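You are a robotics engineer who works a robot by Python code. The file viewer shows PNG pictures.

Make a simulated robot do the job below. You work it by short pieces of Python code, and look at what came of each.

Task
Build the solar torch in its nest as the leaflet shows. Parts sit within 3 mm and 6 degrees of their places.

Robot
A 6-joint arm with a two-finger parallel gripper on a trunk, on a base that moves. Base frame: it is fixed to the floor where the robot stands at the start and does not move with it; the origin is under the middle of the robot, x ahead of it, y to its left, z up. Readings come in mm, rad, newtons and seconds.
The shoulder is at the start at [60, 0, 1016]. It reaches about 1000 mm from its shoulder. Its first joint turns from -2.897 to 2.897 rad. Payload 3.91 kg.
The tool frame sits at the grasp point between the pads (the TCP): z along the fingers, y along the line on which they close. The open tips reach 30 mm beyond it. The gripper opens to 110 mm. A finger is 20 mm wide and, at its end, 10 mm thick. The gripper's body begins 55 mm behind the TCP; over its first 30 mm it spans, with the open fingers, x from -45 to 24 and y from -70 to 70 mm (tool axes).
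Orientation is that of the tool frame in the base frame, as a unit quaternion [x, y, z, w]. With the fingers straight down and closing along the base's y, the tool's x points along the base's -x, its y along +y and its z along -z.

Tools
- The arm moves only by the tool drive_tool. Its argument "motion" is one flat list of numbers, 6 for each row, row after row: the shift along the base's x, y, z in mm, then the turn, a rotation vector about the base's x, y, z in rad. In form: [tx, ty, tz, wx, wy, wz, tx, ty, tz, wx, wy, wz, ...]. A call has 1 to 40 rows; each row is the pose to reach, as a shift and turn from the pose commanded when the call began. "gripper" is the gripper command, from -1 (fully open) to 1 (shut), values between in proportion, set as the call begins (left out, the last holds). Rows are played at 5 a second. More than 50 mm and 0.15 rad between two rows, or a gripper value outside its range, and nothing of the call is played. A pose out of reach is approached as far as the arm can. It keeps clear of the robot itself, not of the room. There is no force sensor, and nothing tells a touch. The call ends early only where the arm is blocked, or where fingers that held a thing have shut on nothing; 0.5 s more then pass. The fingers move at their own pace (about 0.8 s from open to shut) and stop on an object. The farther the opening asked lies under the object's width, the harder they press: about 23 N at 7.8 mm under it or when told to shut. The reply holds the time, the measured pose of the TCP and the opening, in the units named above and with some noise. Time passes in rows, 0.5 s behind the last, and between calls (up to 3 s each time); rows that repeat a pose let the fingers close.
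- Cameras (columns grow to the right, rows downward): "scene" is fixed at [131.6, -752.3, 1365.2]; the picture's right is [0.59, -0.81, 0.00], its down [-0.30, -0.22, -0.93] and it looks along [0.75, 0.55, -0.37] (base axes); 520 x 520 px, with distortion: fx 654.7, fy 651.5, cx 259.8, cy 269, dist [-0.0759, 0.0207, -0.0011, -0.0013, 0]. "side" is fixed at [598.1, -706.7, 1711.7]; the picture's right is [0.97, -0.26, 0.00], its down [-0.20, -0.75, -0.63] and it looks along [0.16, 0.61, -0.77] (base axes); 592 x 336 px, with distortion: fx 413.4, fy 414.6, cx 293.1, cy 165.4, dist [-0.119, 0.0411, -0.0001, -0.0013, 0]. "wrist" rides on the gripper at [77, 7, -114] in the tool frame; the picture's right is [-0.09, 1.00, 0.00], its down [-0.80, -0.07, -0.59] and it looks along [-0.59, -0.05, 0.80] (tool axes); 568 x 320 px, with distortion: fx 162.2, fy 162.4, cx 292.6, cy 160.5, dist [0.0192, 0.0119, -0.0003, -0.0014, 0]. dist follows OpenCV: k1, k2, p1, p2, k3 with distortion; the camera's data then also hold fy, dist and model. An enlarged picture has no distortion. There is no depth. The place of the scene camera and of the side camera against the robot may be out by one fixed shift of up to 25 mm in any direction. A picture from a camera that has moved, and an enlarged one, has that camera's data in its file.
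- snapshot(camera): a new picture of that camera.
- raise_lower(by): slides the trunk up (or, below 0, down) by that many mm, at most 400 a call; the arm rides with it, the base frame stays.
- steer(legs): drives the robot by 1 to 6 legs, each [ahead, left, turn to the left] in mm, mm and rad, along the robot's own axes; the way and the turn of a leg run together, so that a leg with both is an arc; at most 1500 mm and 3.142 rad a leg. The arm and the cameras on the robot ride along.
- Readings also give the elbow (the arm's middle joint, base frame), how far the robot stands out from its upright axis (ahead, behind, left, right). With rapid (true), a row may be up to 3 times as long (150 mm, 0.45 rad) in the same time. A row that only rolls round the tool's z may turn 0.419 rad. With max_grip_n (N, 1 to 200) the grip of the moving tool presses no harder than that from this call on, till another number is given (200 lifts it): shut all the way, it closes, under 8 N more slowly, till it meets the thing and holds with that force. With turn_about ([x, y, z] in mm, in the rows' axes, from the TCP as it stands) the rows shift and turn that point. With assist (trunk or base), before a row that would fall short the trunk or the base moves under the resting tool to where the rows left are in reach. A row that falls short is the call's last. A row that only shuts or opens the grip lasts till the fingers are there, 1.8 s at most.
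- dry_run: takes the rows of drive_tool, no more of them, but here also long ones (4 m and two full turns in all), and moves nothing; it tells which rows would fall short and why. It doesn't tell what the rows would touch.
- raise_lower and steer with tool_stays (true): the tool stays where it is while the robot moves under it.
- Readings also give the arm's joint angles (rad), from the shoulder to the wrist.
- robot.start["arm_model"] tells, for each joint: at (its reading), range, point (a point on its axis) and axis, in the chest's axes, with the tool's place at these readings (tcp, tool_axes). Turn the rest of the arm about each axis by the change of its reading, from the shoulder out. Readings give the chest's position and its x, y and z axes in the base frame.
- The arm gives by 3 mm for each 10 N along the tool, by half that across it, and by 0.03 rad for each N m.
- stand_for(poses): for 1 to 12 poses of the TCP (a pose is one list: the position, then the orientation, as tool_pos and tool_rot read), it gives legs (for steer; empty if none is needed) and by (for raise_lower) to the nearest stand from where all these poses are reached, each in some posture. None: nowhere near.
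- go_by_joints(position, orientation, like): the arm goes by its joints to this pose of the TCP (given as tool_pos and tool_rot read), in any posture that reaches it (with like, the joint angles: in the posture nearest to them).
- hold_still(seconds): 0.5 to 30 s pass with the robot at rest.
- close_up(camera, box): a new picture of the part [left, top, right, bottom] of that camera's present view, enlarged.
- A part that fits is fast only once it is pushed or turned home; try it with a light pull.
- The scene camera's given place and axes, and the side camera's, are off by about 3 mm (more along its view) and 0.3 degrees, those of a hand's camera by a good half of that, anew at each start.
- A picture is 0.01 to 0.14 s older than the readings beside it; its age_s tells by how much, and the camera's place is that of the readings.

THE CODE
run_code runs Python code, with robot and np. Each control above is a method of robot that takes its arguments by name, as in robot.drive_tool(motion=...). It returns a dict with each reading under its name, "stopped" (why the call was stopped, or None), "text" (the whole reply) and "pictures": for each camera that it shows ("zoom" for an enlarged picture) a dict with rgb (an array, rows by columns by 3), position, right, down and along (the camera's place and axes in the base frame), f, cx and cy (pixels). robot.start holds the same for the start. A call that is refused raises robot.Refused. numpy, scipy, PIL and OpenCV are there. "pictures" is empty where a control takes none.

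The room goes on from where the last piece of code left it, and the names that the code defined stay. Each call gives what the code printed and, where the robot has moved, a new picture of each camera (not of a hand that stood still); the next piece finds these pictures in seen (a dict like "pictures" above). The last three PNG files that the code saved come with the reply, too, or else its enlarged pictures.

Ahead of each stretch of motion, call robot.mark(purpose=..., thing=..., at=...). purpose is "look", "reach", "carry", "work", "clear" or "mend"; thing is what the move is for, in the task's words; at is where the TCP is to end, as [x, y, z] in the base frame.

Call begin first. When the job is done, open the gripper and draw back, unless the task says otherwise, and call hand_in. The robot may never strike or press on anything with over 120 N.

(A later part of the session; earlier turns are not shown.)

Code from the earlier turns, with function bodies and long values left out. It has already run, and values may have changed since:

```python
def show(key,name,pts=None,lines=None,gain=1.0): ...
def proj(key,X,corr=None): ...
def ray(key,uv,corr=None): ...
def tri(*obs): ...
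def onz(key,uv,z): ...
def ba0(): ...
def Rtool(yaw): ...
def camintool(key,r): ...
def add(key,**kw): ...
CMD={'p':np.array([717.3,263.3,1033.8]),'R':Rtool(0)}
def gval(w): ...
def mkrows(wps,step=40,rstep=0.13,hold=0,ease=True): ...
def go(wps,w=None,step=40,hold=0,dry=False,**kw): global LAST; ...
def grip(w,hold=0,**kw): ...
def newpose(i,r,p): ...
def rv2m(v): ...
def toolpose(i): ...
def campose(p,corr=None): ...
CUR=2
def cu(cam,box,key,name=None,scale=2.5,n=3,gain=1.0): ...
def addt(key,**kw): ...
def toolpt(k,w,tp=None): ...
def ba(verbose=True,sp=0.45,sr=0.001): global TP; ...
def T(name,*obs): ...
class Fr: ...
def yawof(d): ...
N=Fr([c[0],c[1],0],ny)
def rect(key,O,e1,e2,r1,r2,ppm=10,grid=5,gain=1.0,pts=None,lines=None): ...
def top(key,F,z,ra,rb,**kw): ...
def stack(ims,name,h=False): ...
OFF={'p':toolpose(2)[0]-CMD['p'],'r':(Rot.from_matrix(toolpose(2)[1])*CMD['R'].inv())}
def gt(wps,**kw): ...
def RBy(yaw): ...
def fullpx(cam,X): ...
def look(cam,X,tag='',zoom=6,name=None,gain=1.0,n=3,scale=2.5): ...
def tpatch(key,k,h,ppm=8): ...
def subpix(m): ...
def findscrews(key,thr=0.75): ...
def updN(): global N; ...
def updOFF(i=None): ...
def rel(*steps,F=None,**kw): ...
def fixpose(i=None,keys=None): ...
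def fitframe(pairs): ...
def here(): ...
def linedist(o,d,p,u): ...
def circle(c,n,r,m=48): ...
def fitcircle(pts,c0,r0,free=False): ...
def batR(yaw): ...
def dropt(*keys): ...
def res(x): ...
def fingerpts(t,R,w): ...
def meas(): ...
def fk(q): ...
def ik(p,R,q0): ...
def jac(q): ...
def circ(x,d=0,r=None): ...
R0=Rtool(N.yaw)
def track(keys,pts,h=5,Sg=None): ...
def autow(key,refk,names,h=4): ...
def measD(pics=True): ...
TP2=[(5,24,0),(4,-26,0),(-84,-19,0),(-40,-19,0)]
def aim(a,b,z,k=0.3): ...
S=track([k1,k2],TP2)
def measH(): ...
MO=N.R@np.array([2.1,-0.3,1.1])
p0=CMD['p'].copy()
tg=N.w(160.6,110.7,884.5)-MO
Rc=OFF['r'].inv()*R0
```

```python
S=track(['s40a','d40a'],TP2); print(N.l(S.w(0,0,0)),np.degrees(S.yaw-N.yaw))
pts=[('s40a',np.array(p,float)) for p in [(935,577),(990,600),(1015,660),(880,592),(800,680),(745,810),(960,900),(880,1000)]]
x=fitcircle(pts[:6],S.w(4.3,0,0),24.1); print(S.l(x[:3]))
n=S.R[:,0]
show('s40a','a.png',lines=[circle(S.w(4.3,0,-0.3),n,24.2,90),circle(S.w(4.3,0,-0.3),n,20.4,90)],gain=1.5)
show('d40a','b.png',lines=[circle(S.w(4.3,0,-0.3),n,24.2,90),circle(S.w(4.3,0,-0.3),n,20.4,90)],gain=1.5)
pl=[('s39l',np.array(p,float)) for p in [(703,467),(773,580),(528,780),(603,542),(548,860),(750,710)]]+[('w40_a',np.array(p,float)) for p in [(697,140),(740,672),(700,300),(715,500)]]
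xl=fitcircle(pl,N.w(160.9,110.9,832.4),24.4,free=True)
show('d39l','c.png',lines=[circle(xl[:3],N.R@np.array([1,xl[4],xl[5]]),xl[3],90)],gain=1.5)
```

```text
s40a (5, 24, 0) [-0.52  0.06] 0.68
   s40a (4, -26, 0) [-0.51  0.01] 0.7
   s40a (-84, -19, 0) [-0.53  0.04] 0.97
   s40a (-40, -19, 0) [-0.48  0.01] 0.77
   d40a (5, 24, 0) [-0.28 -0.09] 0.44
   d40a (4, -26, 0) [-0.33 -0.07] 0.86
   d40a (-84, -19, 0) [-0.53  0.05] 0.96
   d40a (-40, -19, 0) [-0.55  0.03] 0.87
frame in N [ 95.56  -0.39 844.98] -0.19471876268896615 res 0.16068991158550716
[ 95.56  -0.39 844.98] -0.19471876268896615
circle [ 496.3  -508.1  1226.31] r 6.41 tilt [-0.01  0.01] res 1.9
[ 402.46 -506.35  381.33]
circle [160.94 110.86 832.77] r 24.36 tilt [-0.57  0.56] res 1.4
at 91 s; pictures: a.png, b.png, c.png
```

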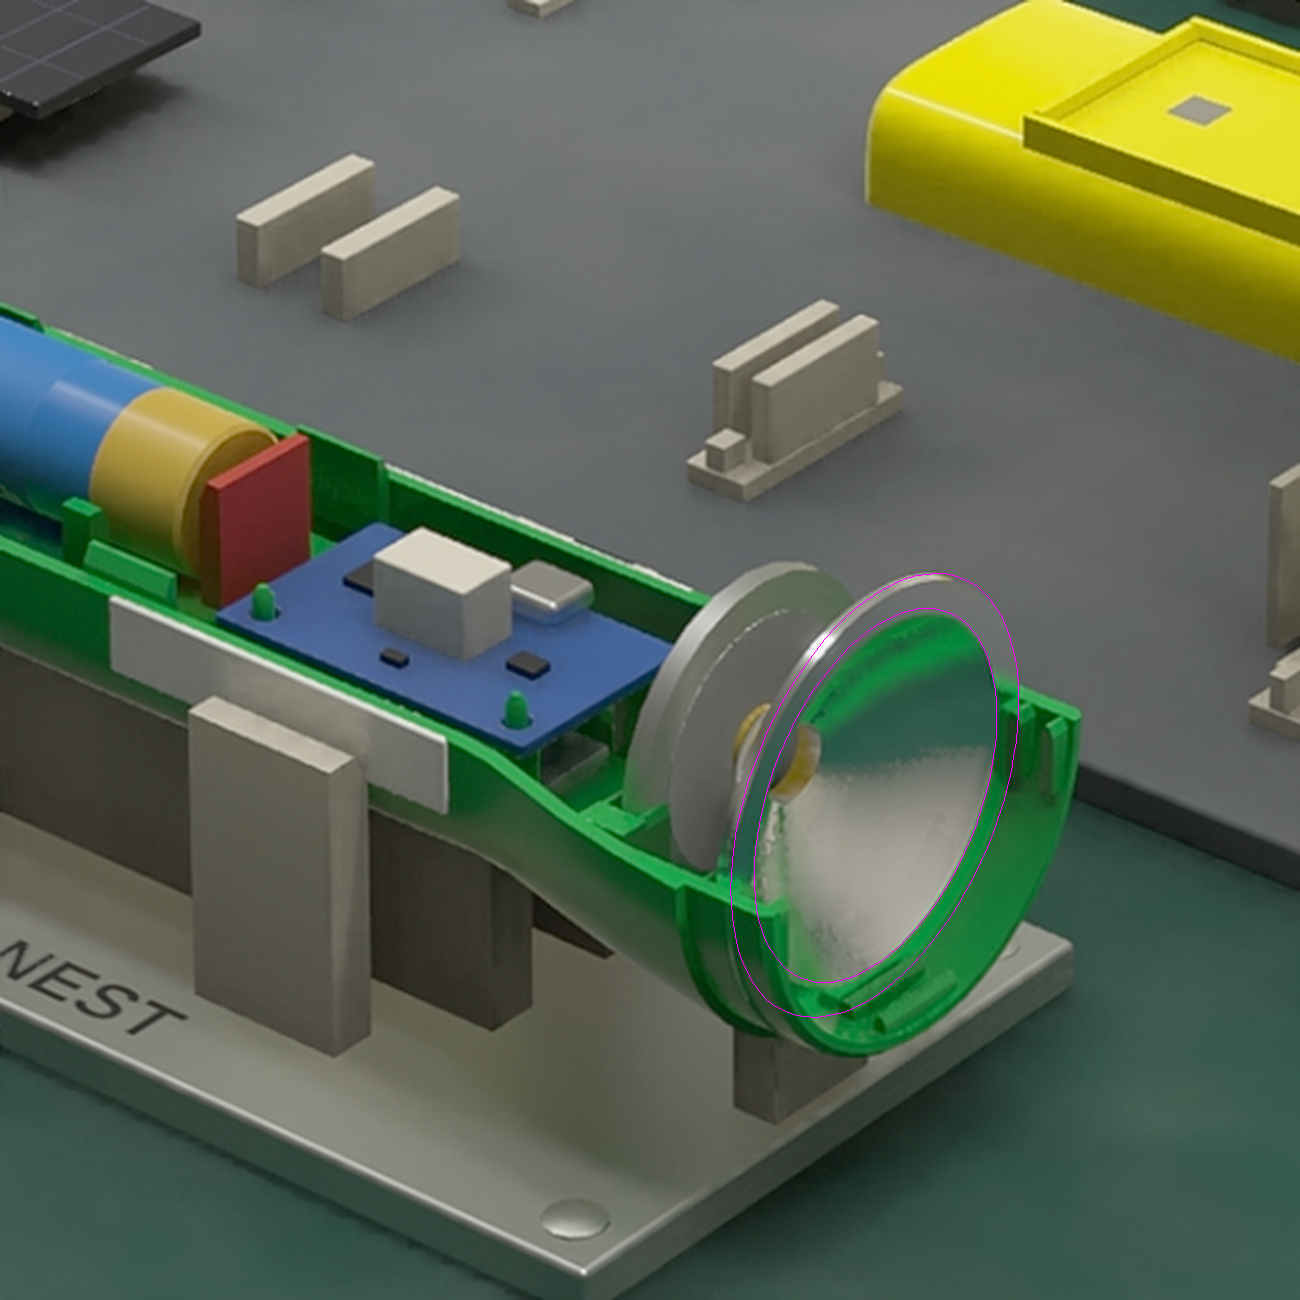

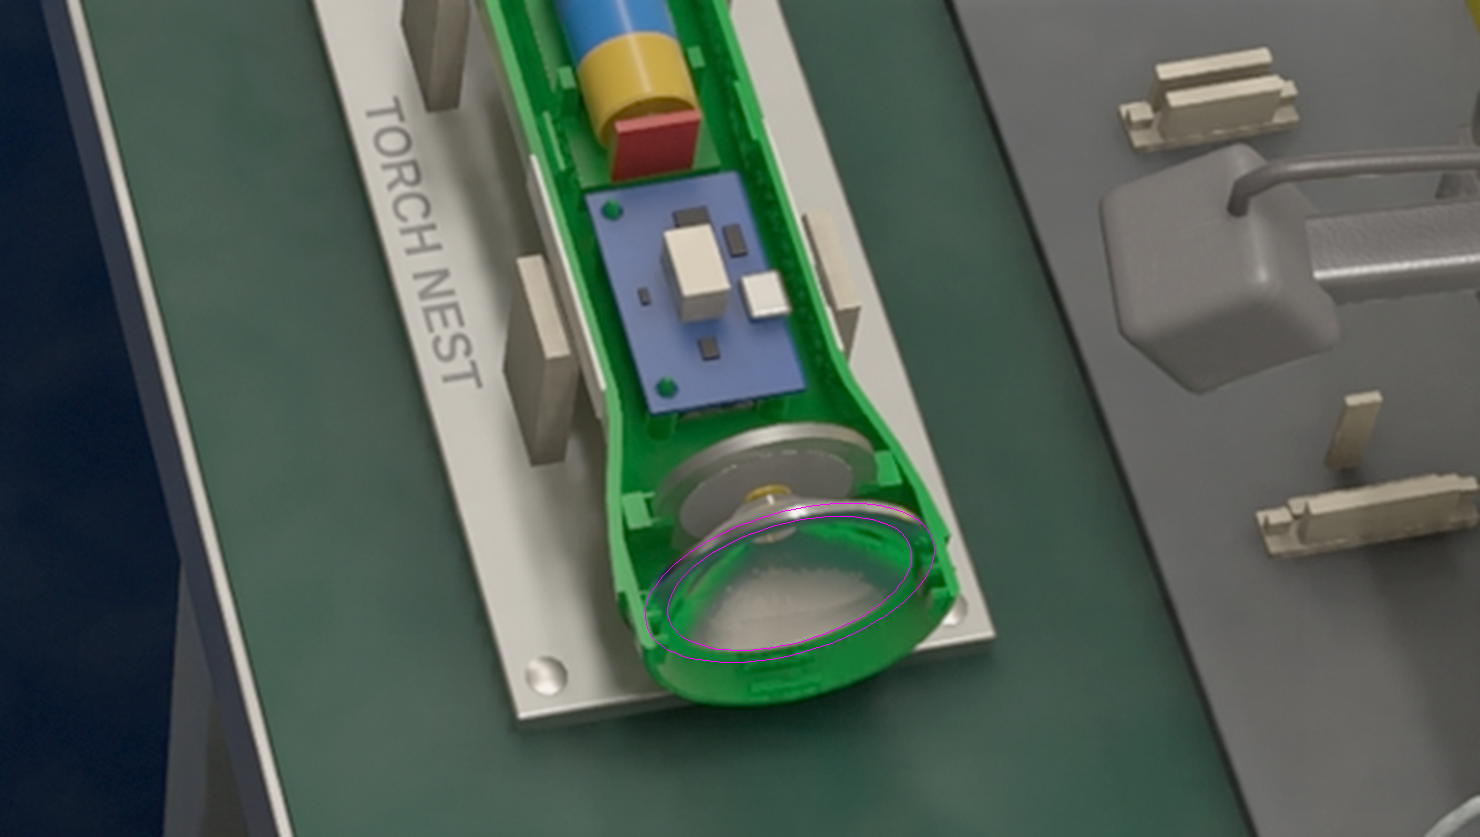

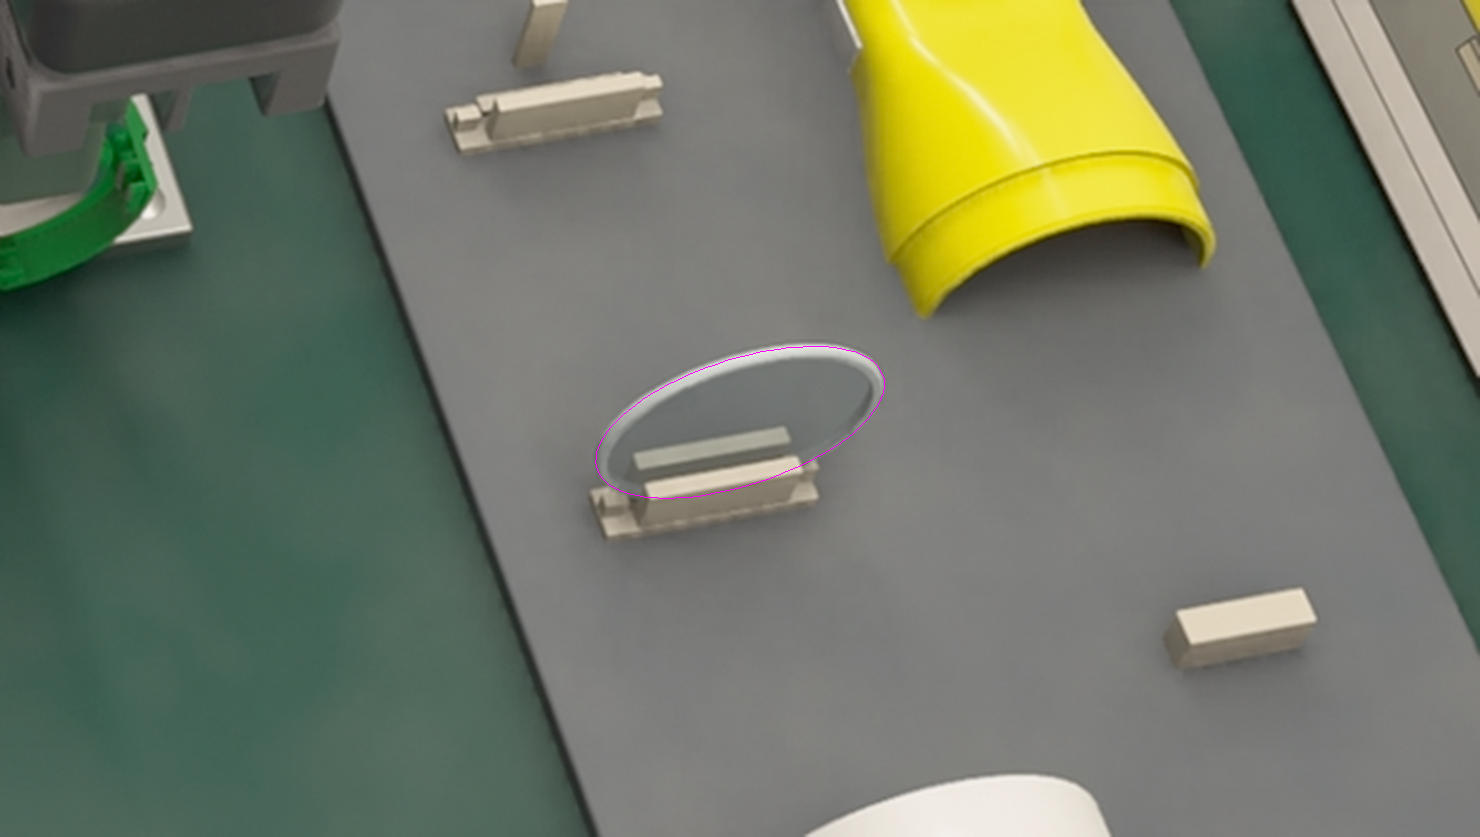

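```python
r=rel((0.1,0,-1.8),w=0,hold=4)
meas()
cu('wrist',[230,90,350,158],'w%d_a'%CUR,'a.png',gain=1.3)
look('scene',N.w(160.9,110.9,840),'l',name='b.png',gain=1.3)
```

```text
stopped None cmd [ 977.51 -324.46  881.6 ] pos [976.7, -325.3, 883.0] dR [-0.001, 0.002, -0.0023] open 0.8 t 92.2
pose 41 [ 977.18 -326.07  883.35] [ 976.7 -325.3  883. ] aim [ 977.21 -326.16  882.8 ]
s41h [('gp2', 0.67, -0.46, 0.95), ('gp1', 0.62, -0.48, 0.95), ('gm1', 0.57, -0.5, 0.96), ('gm2', 0.51, -0.51, 0.96), ('dot', 0.58, -0.5, 0.99)]
d41h [('gp1', 0.24, -0.54, 0.92), ('gm1', 0.35, -0.23, 0.97), ('gm2', 0.34, -0.11, 0.98), ('dot', 0.35, 0.42, 0.78)]
fix 41 9 0 rms 1.02 [-0.23  0.36  0.63] [ 0.3  -0.23  0.5 ] TCP in N [159.67 110.36 883.88]
at 92 s; pictures: scene, wrist, side, a.png, b.png
```

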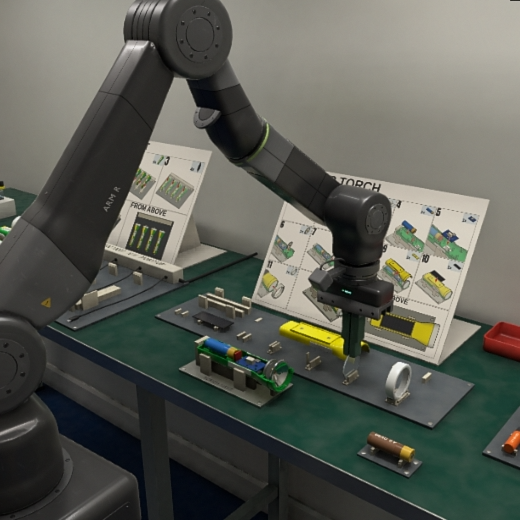

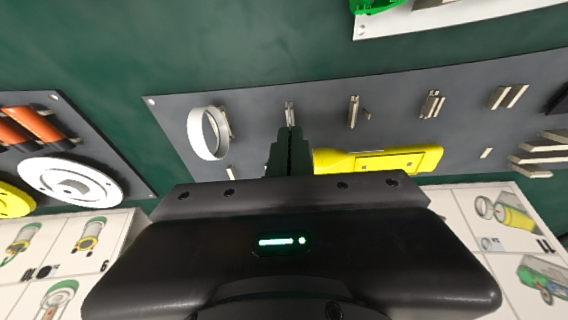

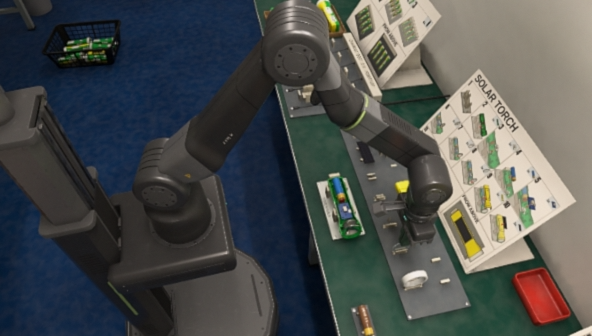

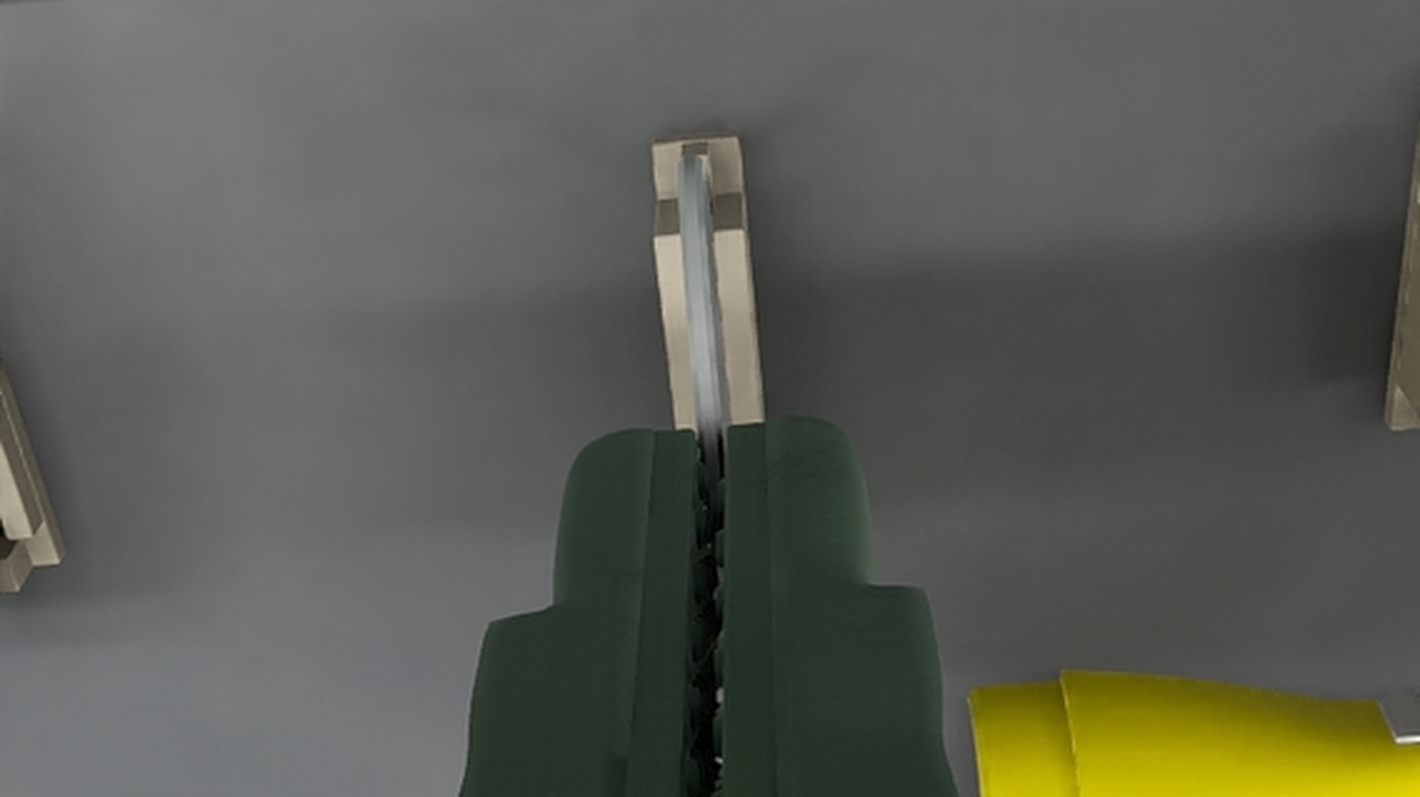

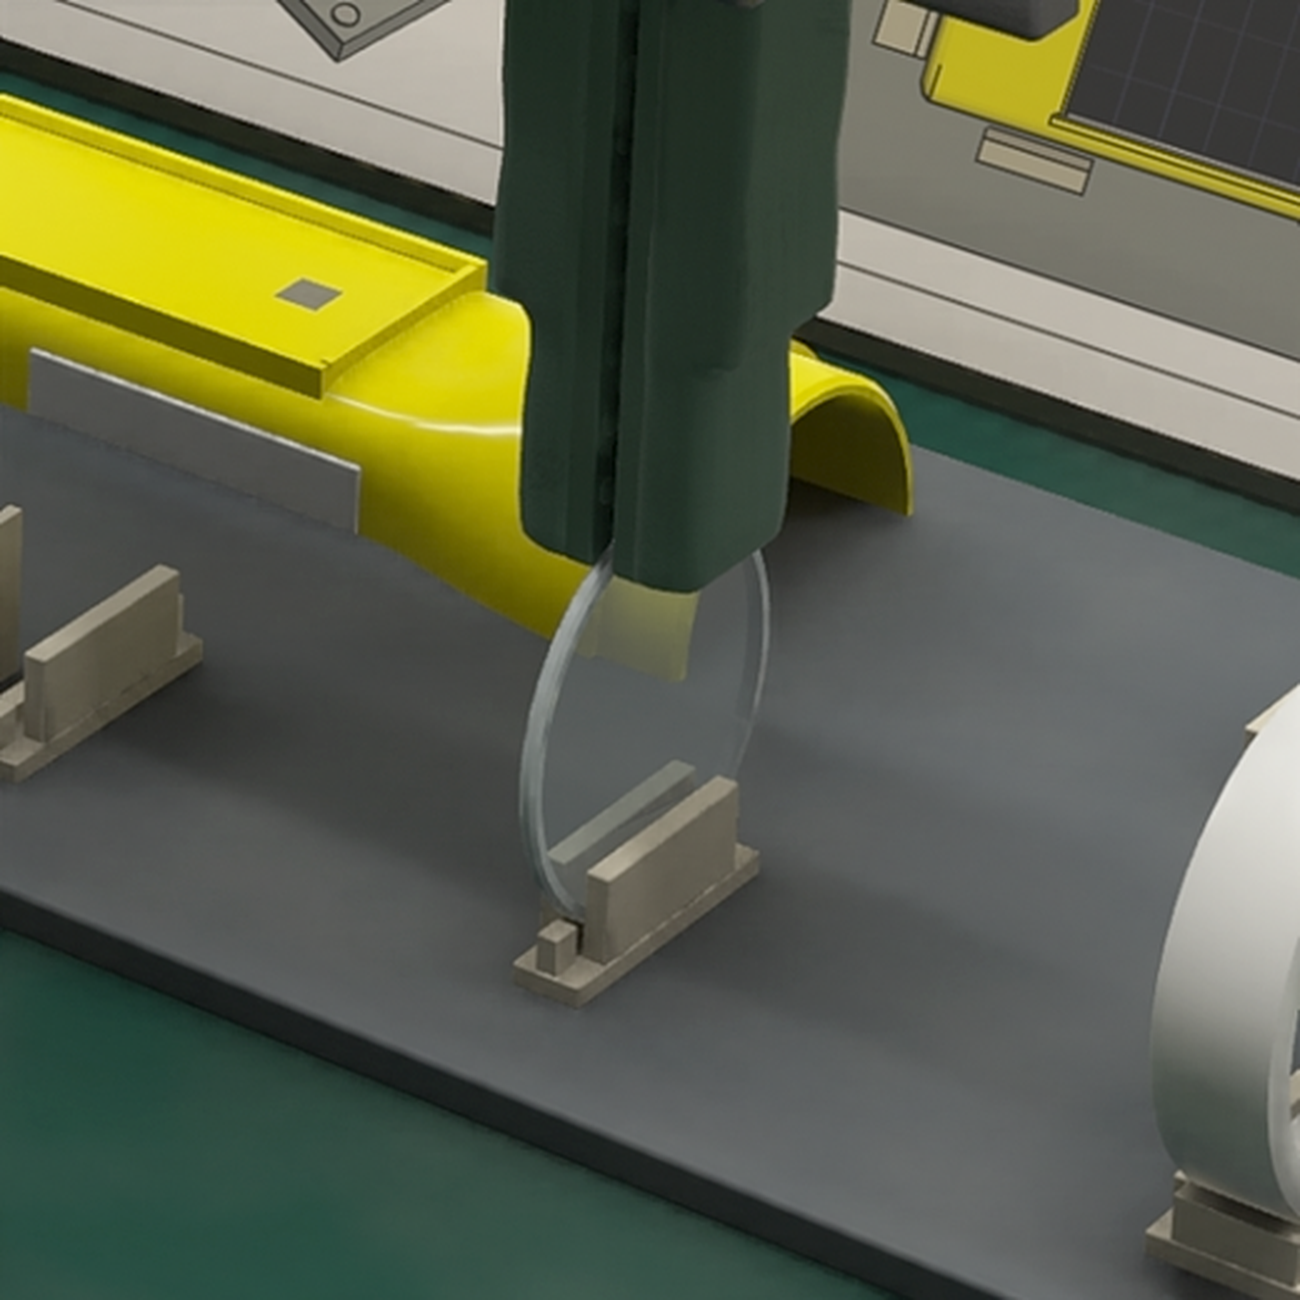

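```python
RS=Rtool(S.yaw)
robot.mark(purpose='carry',thing='lens',at=S.w(7.6,0,53.5).tolist())
p0=CMD['p'].copy(); Rc=OFF['r'].inv()*RS; MO=N.R@np.array([2.2,-0.5,1.1]); A=lambda a,b,z: S.w(a,b,z)-MO
r=go([(p0+[0,0,5],None,3),(p0+[0,0,18],None,7),(p0+[0,0,30]+N.R@[-4,-16,0],None,18),(A(34,22,77),Rc,26),(A(20,2,73),Rc,14),(A(10.5,-0.3,68),Rc,6),(A(7.6,-0.3,63.2),Rc,3)])
measH()
```

```text
stopped None cmd [ 870.25 -259.75  907.08] pos [869.2, -260.9, 909.5] dR [-0.001, 0.002, 0.0011] open 0.8 t 95.3
pose 42 [ 870.31 -260.6   909.35] [ 869.2 -260.9  909.5] aim [ 869.95 -261.45  908.28]
s42h [('gp2', -0.47, -0.27, 0.95), ('gp1', -0.53, -0.24, 0.95), ('gm1', -0.58, -0.25, 0.97), ('dot', -0.58, -0.26, 0.99)]
   np4 [-0.68  0.24] 0.98
   np3 [3.   1.25] 0.0
fix 42 4 1 rms 0.34 [-0.35 -0.74  0.41] [0.12 0.18 0.25] TCP in N [102.69  -0.73 909.81]
TCP in S [ 7.13 -0.32 64.83] [-0.62  0.61  2.6 ] off(N) [ 1.73 -0.52  2.73]
at 95 s; pictures: scene, wrist, side, a.png, b.png
```

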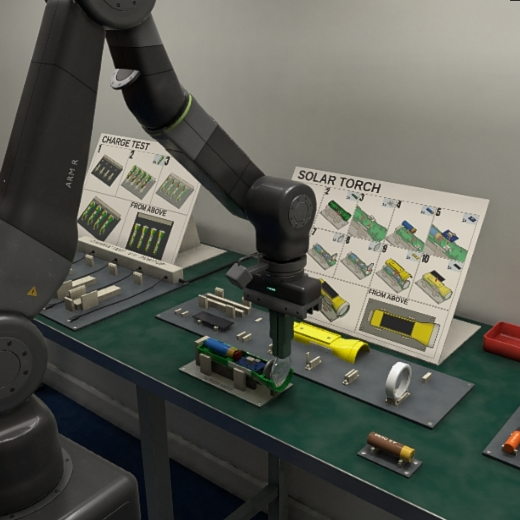

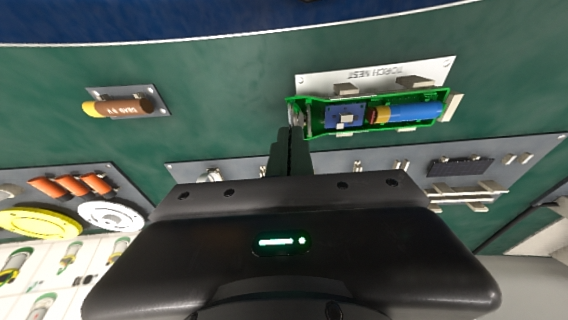

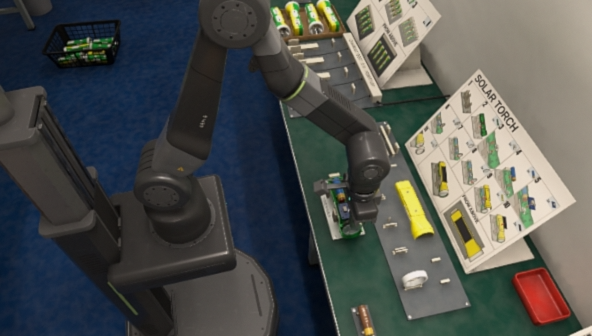

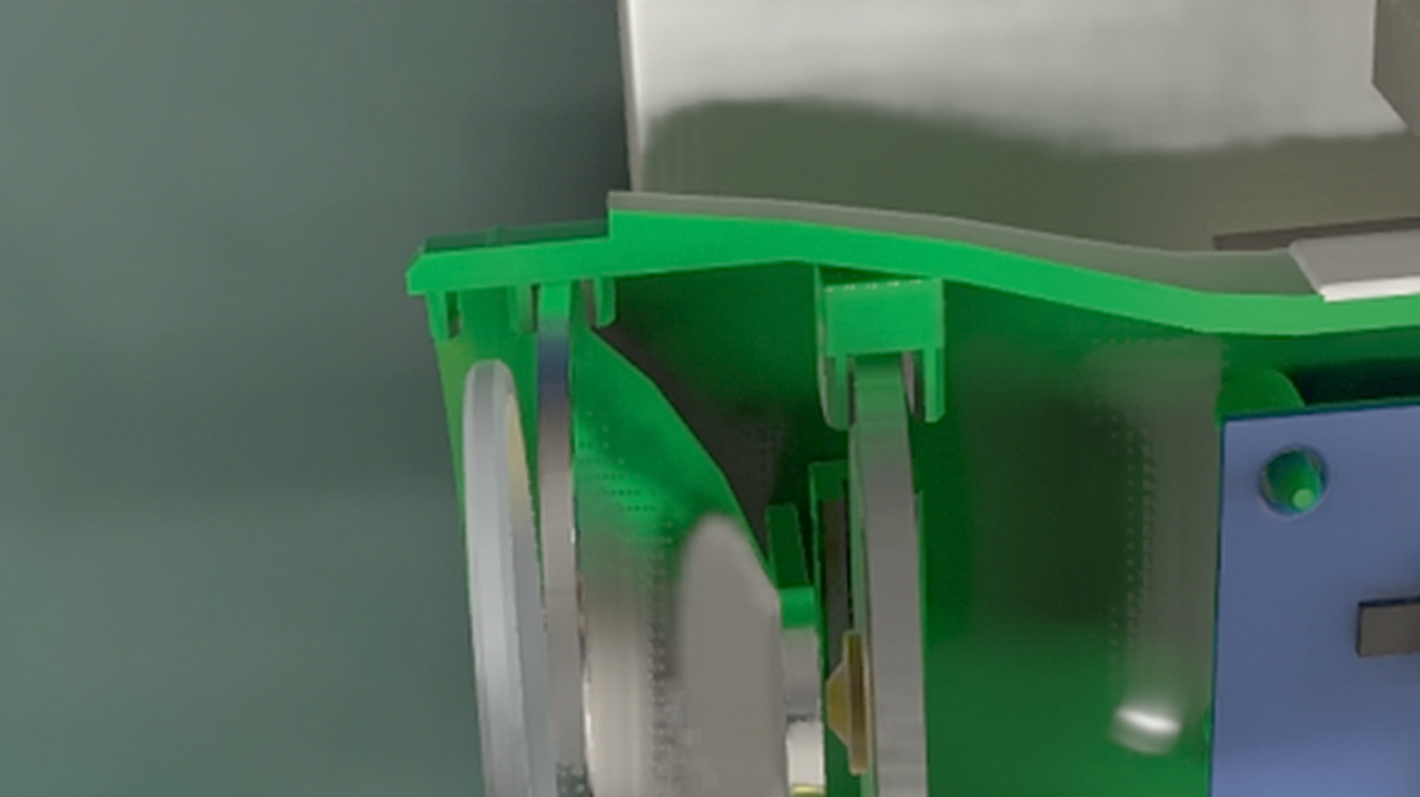

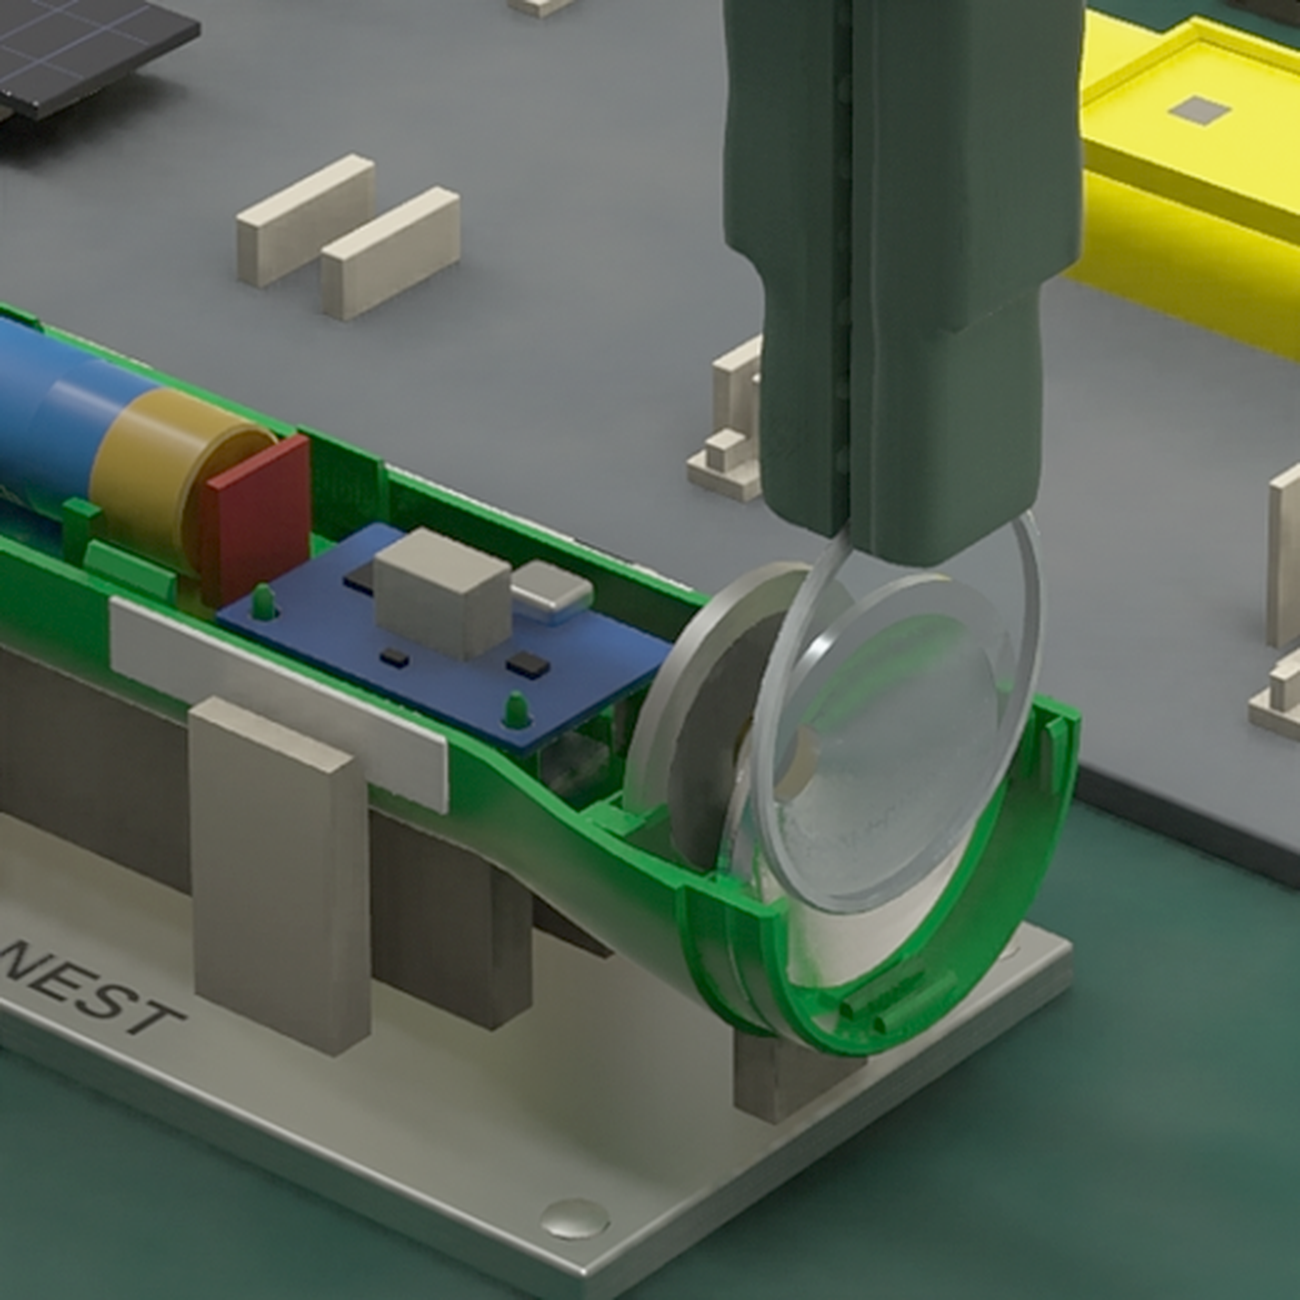

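```python
r=rel((0.1,0,-6.0,2.0),F=S)
measH()
```

```text
stopped None cmd [ 870.25 -259.85  901.08] pos [868.9, -260.0, 902.4] dR [-0.0029, 0.0041, 0.0011] open 0.8 t 96.4
pose 43 [ 869.59 -259.8   902.12] [ 868.9 -260.   902.4] aim [ 869.95 -261.55  902.28]
s43h [('gp2', 0.12, -0.17, 0.94), ('gp1', 0.04, -0.18, 0.9), ('gm1', -0.08, -0.2, 0.96), ('gm2', -0.16, -0.19, 0.97), ('dot', -0.02, -0.2, 0.99)]
   np4 [-0.4   0.39] 0.98
   np3 [3.  1.5] 0.0
fix 43 5 1 rms 0.39 [-0.56 -0.43  0.52] [-0.08 -0.23  0.49] TCP in N [101.6   -1.6  902.72]
TCP in S [ 6.04 -1.19 57.74] [-1.64  2.07  1.97] off(N) [ 0.54 -1.39  1.64]
at 96 s; pictures: scene, wrist, side, a.png, b.png
```

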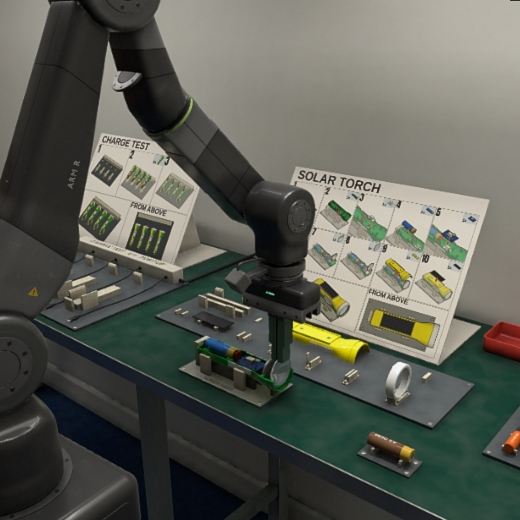

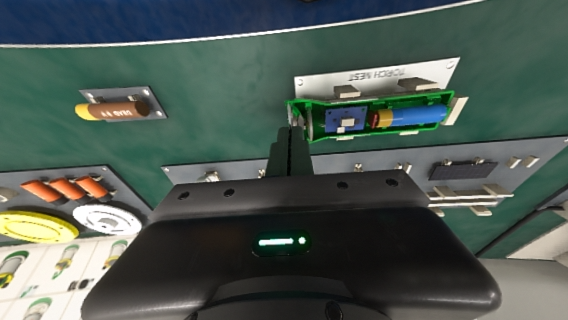

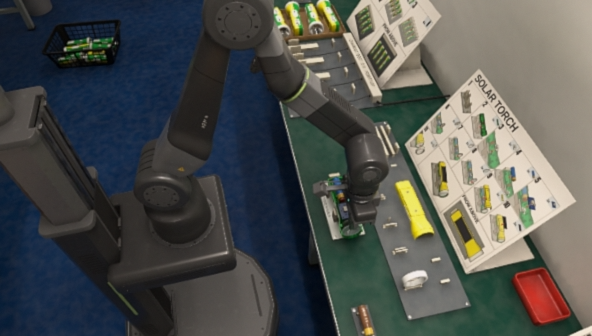

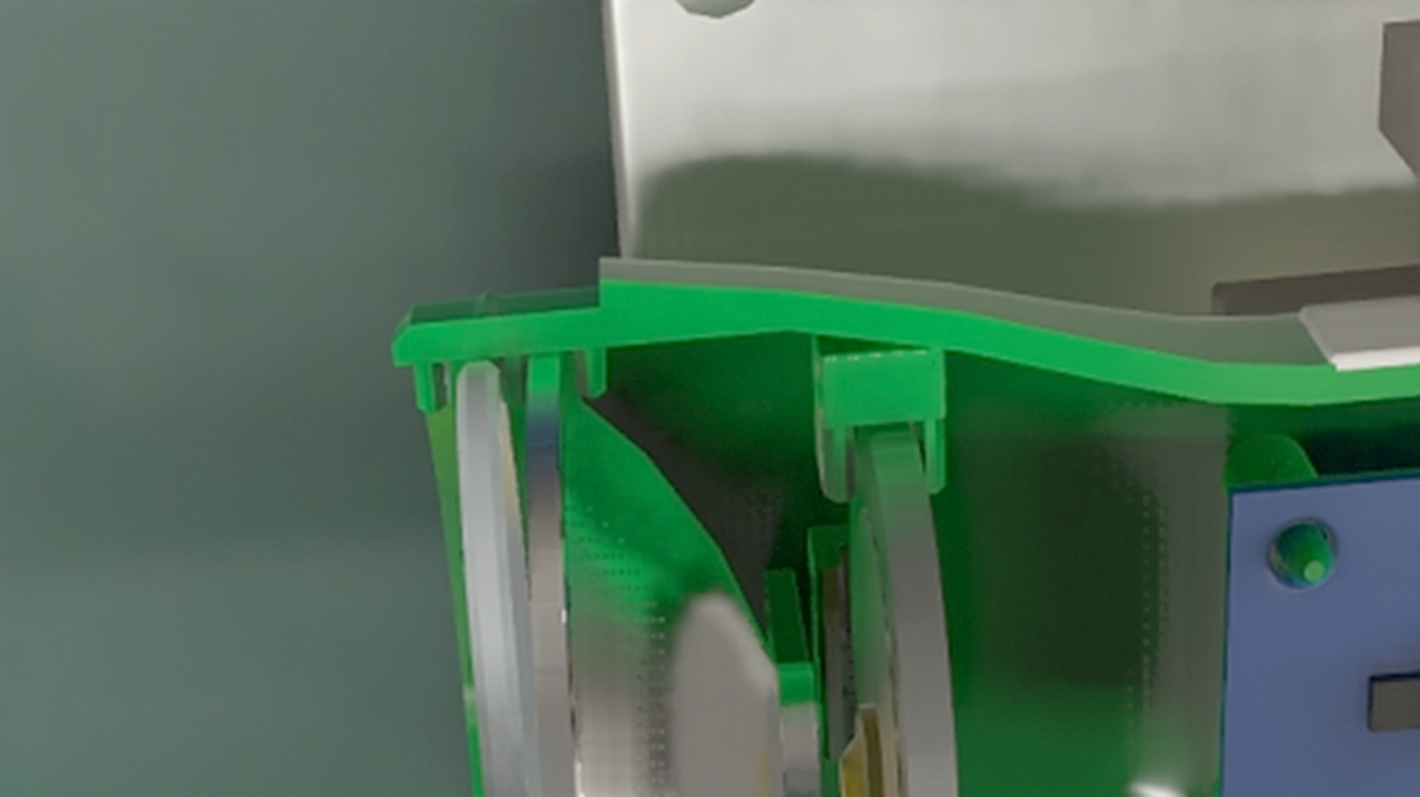

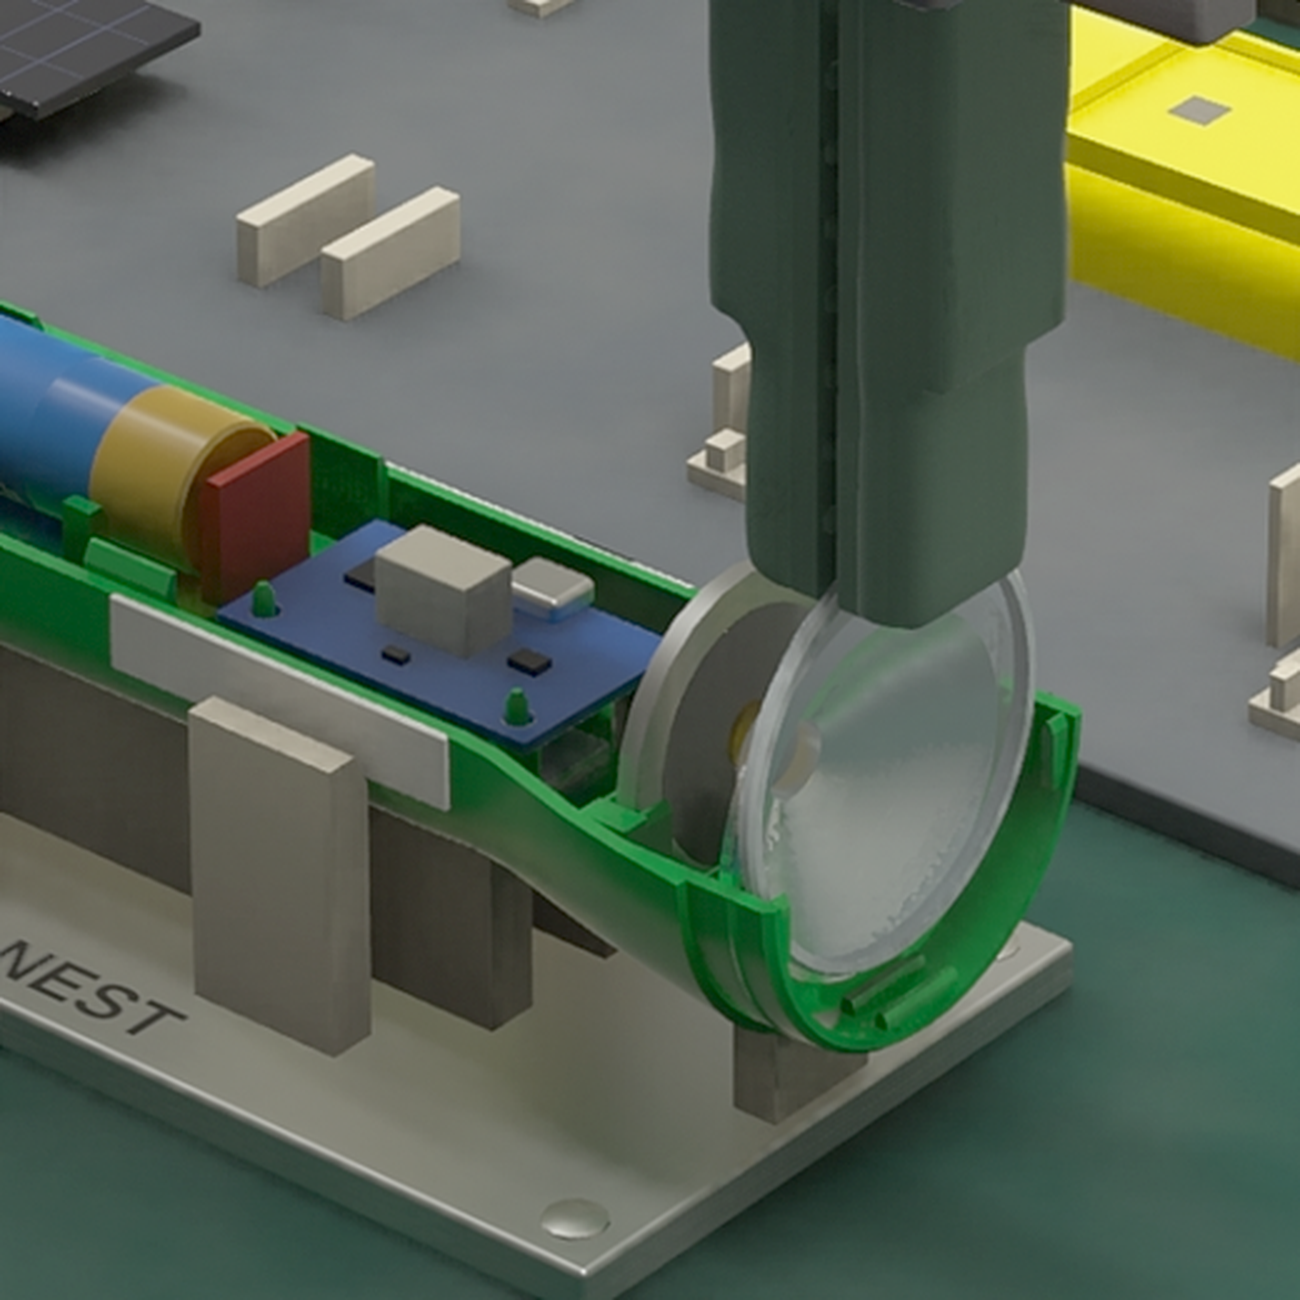

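```python
look('side',S.w(-25,0,5),'a',name='c.png',gain=1.6)
S2=track(['s43a','d43a'],[(4,-26,0),(-84,-19,0),(-40,-19,0),(-16,-24,0),(-80,19,0)])
cu('wrist',[255,95,355,152],'w%d_y'%CUR,'a.png',gain=1.6)
```

```text
s43a (4, -26, 0) [-0.41  0.7 ] 0.49
   s43a (-84, -19, 0) [-0.4   0.41] 0.96
   s43a (-40, -19, 0) [-0.31  0.5 ] 0.76
   s43a (-16, -24, 0) [-0.34  0.66] 0.77
   s43a (-80, 19, 0) [-0.56  0.47] 0.92
   d43a (4, -26, 0) [-0.24  0.53] 0.76
   d43a (-84, -19, 0) [-0.41  0.44] 0.94
   d43a (-40, -19, 0) [-0.47  0.57] 0.83
   d43a (-16, -24, 0) [-0.37  0.63] 0.93
   d43a (-80, 19, 0) [ 1.49 -1.61] 0.49
frame in N [ 95.13   0.25 844.98] -0.04980006766641578 res 0.12135525631310884
at 96 s; pictures: c.png, a.png
```

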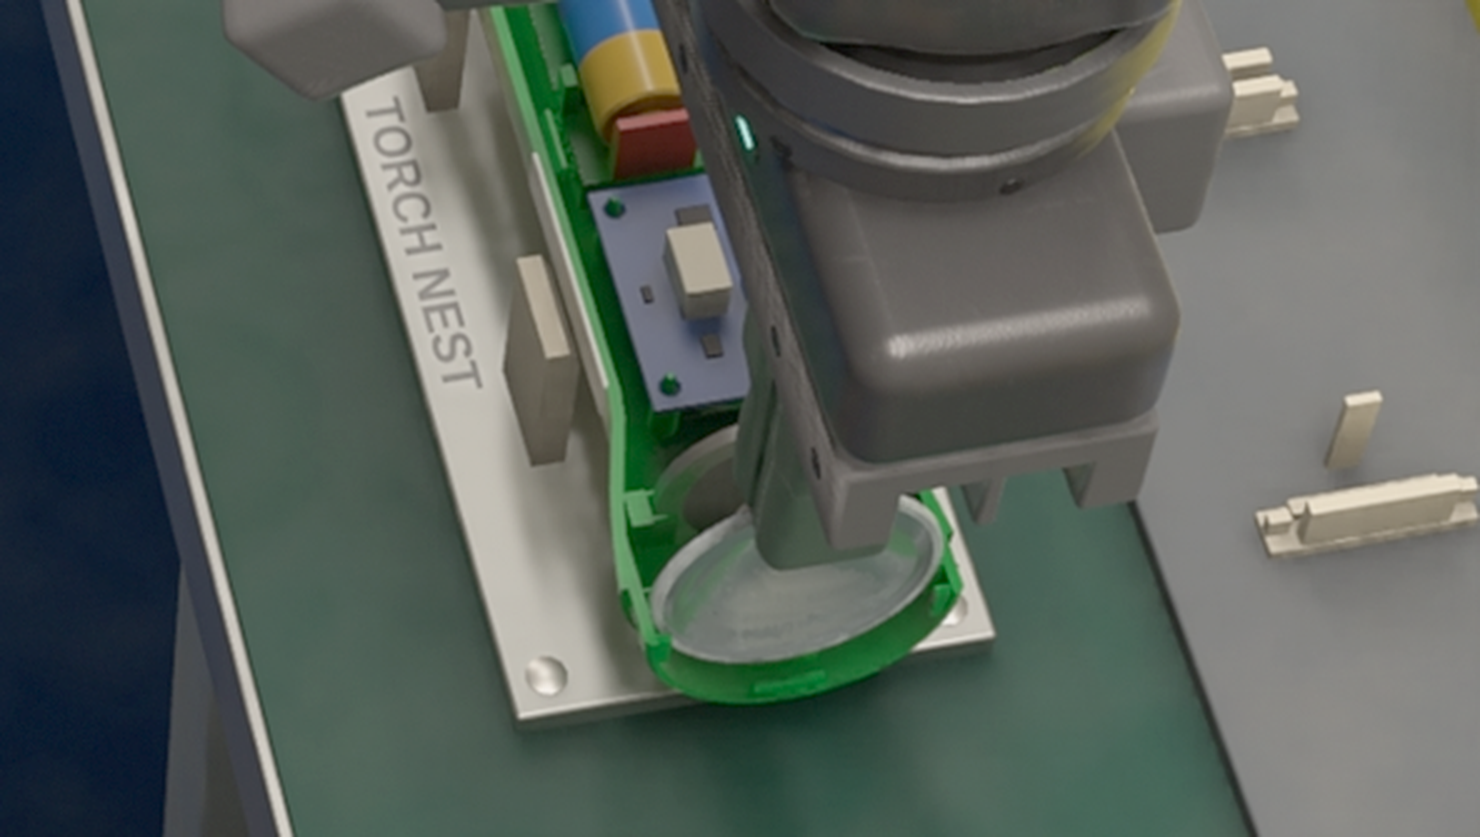

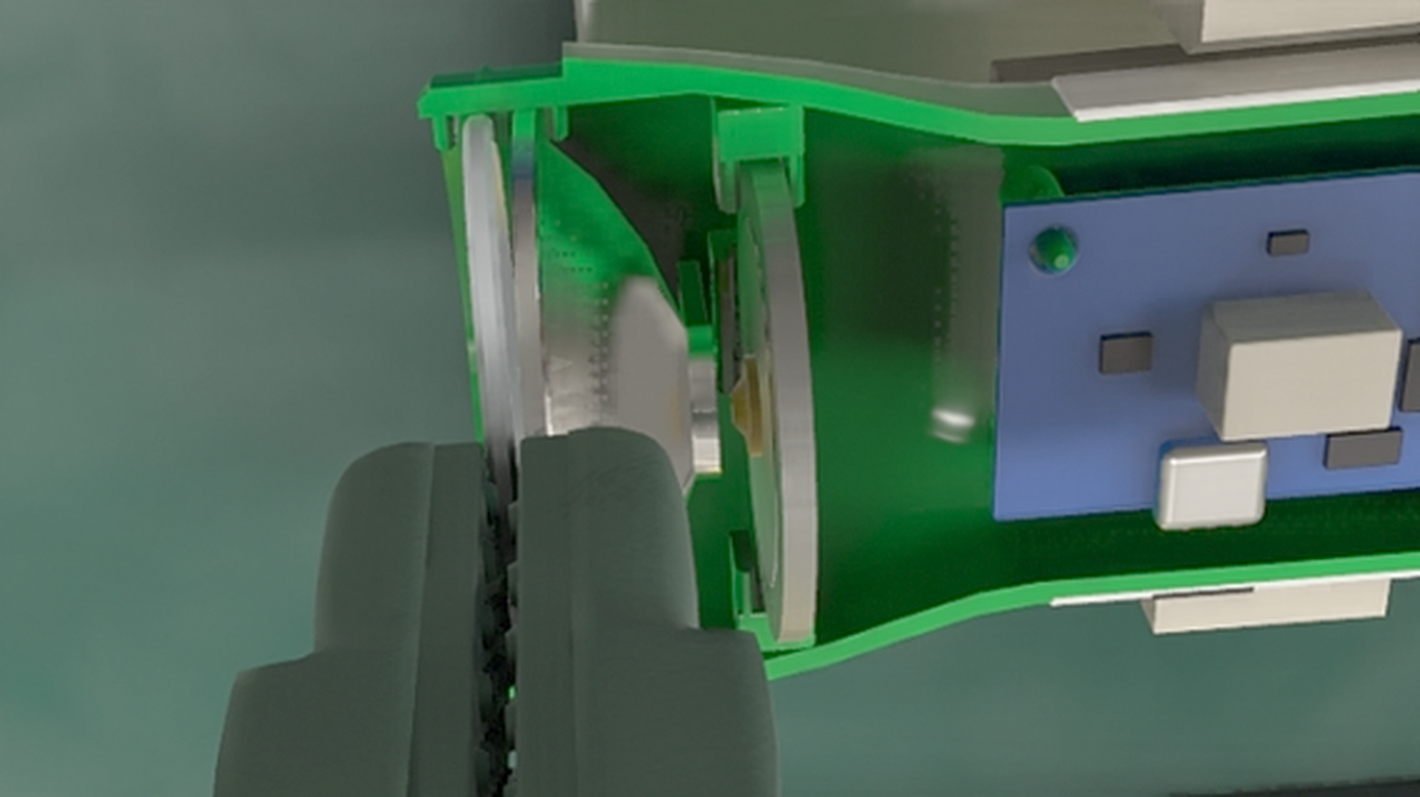

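```python
S=S2; RS=Rtool(S.yaw)
r=rel((0.0,0.6,-4.0,1.5),F=S)
measH()
```

```text
stopped None cmd [ 870.85 -259.89  897.08] pos [870.3, -261.3, 900.0] dR [-0.0029, 0.0041, 0.0011] open 0.8 t 97.3
pose 44 [ 871.24 -260.67  898.97] [ 870.3 -261.3  900. ] aim [ 870.55 -261.59  898.28]
s44h [('gp2', 1.15, 0.24, 0.94), ('gp1', 1.11, 0.26, 0.93), ('gm1', 1.06, 0.34, 0.96), ('gm2', 1.0, 0.34, 0.96), ('dot', 1.06, 0.28, 0.99)]
   np4 [0.21 0.97] 0.98
   np3 [3. 2.] 0.0
fix 44 5 1 rms 0.42 [-1.09  0.23  0.37] [ 0.04 -0.26 -0.28] TCP in N [101.86  -0.54 899.65]
TCP in S [ 6.72 -0.79 54.67] [-2.16  1.15  0.53] off(N) [ 0.8  -0.93  2.57]
at 97 s; pictures: scene, wrist, side, a.png, b.png
```

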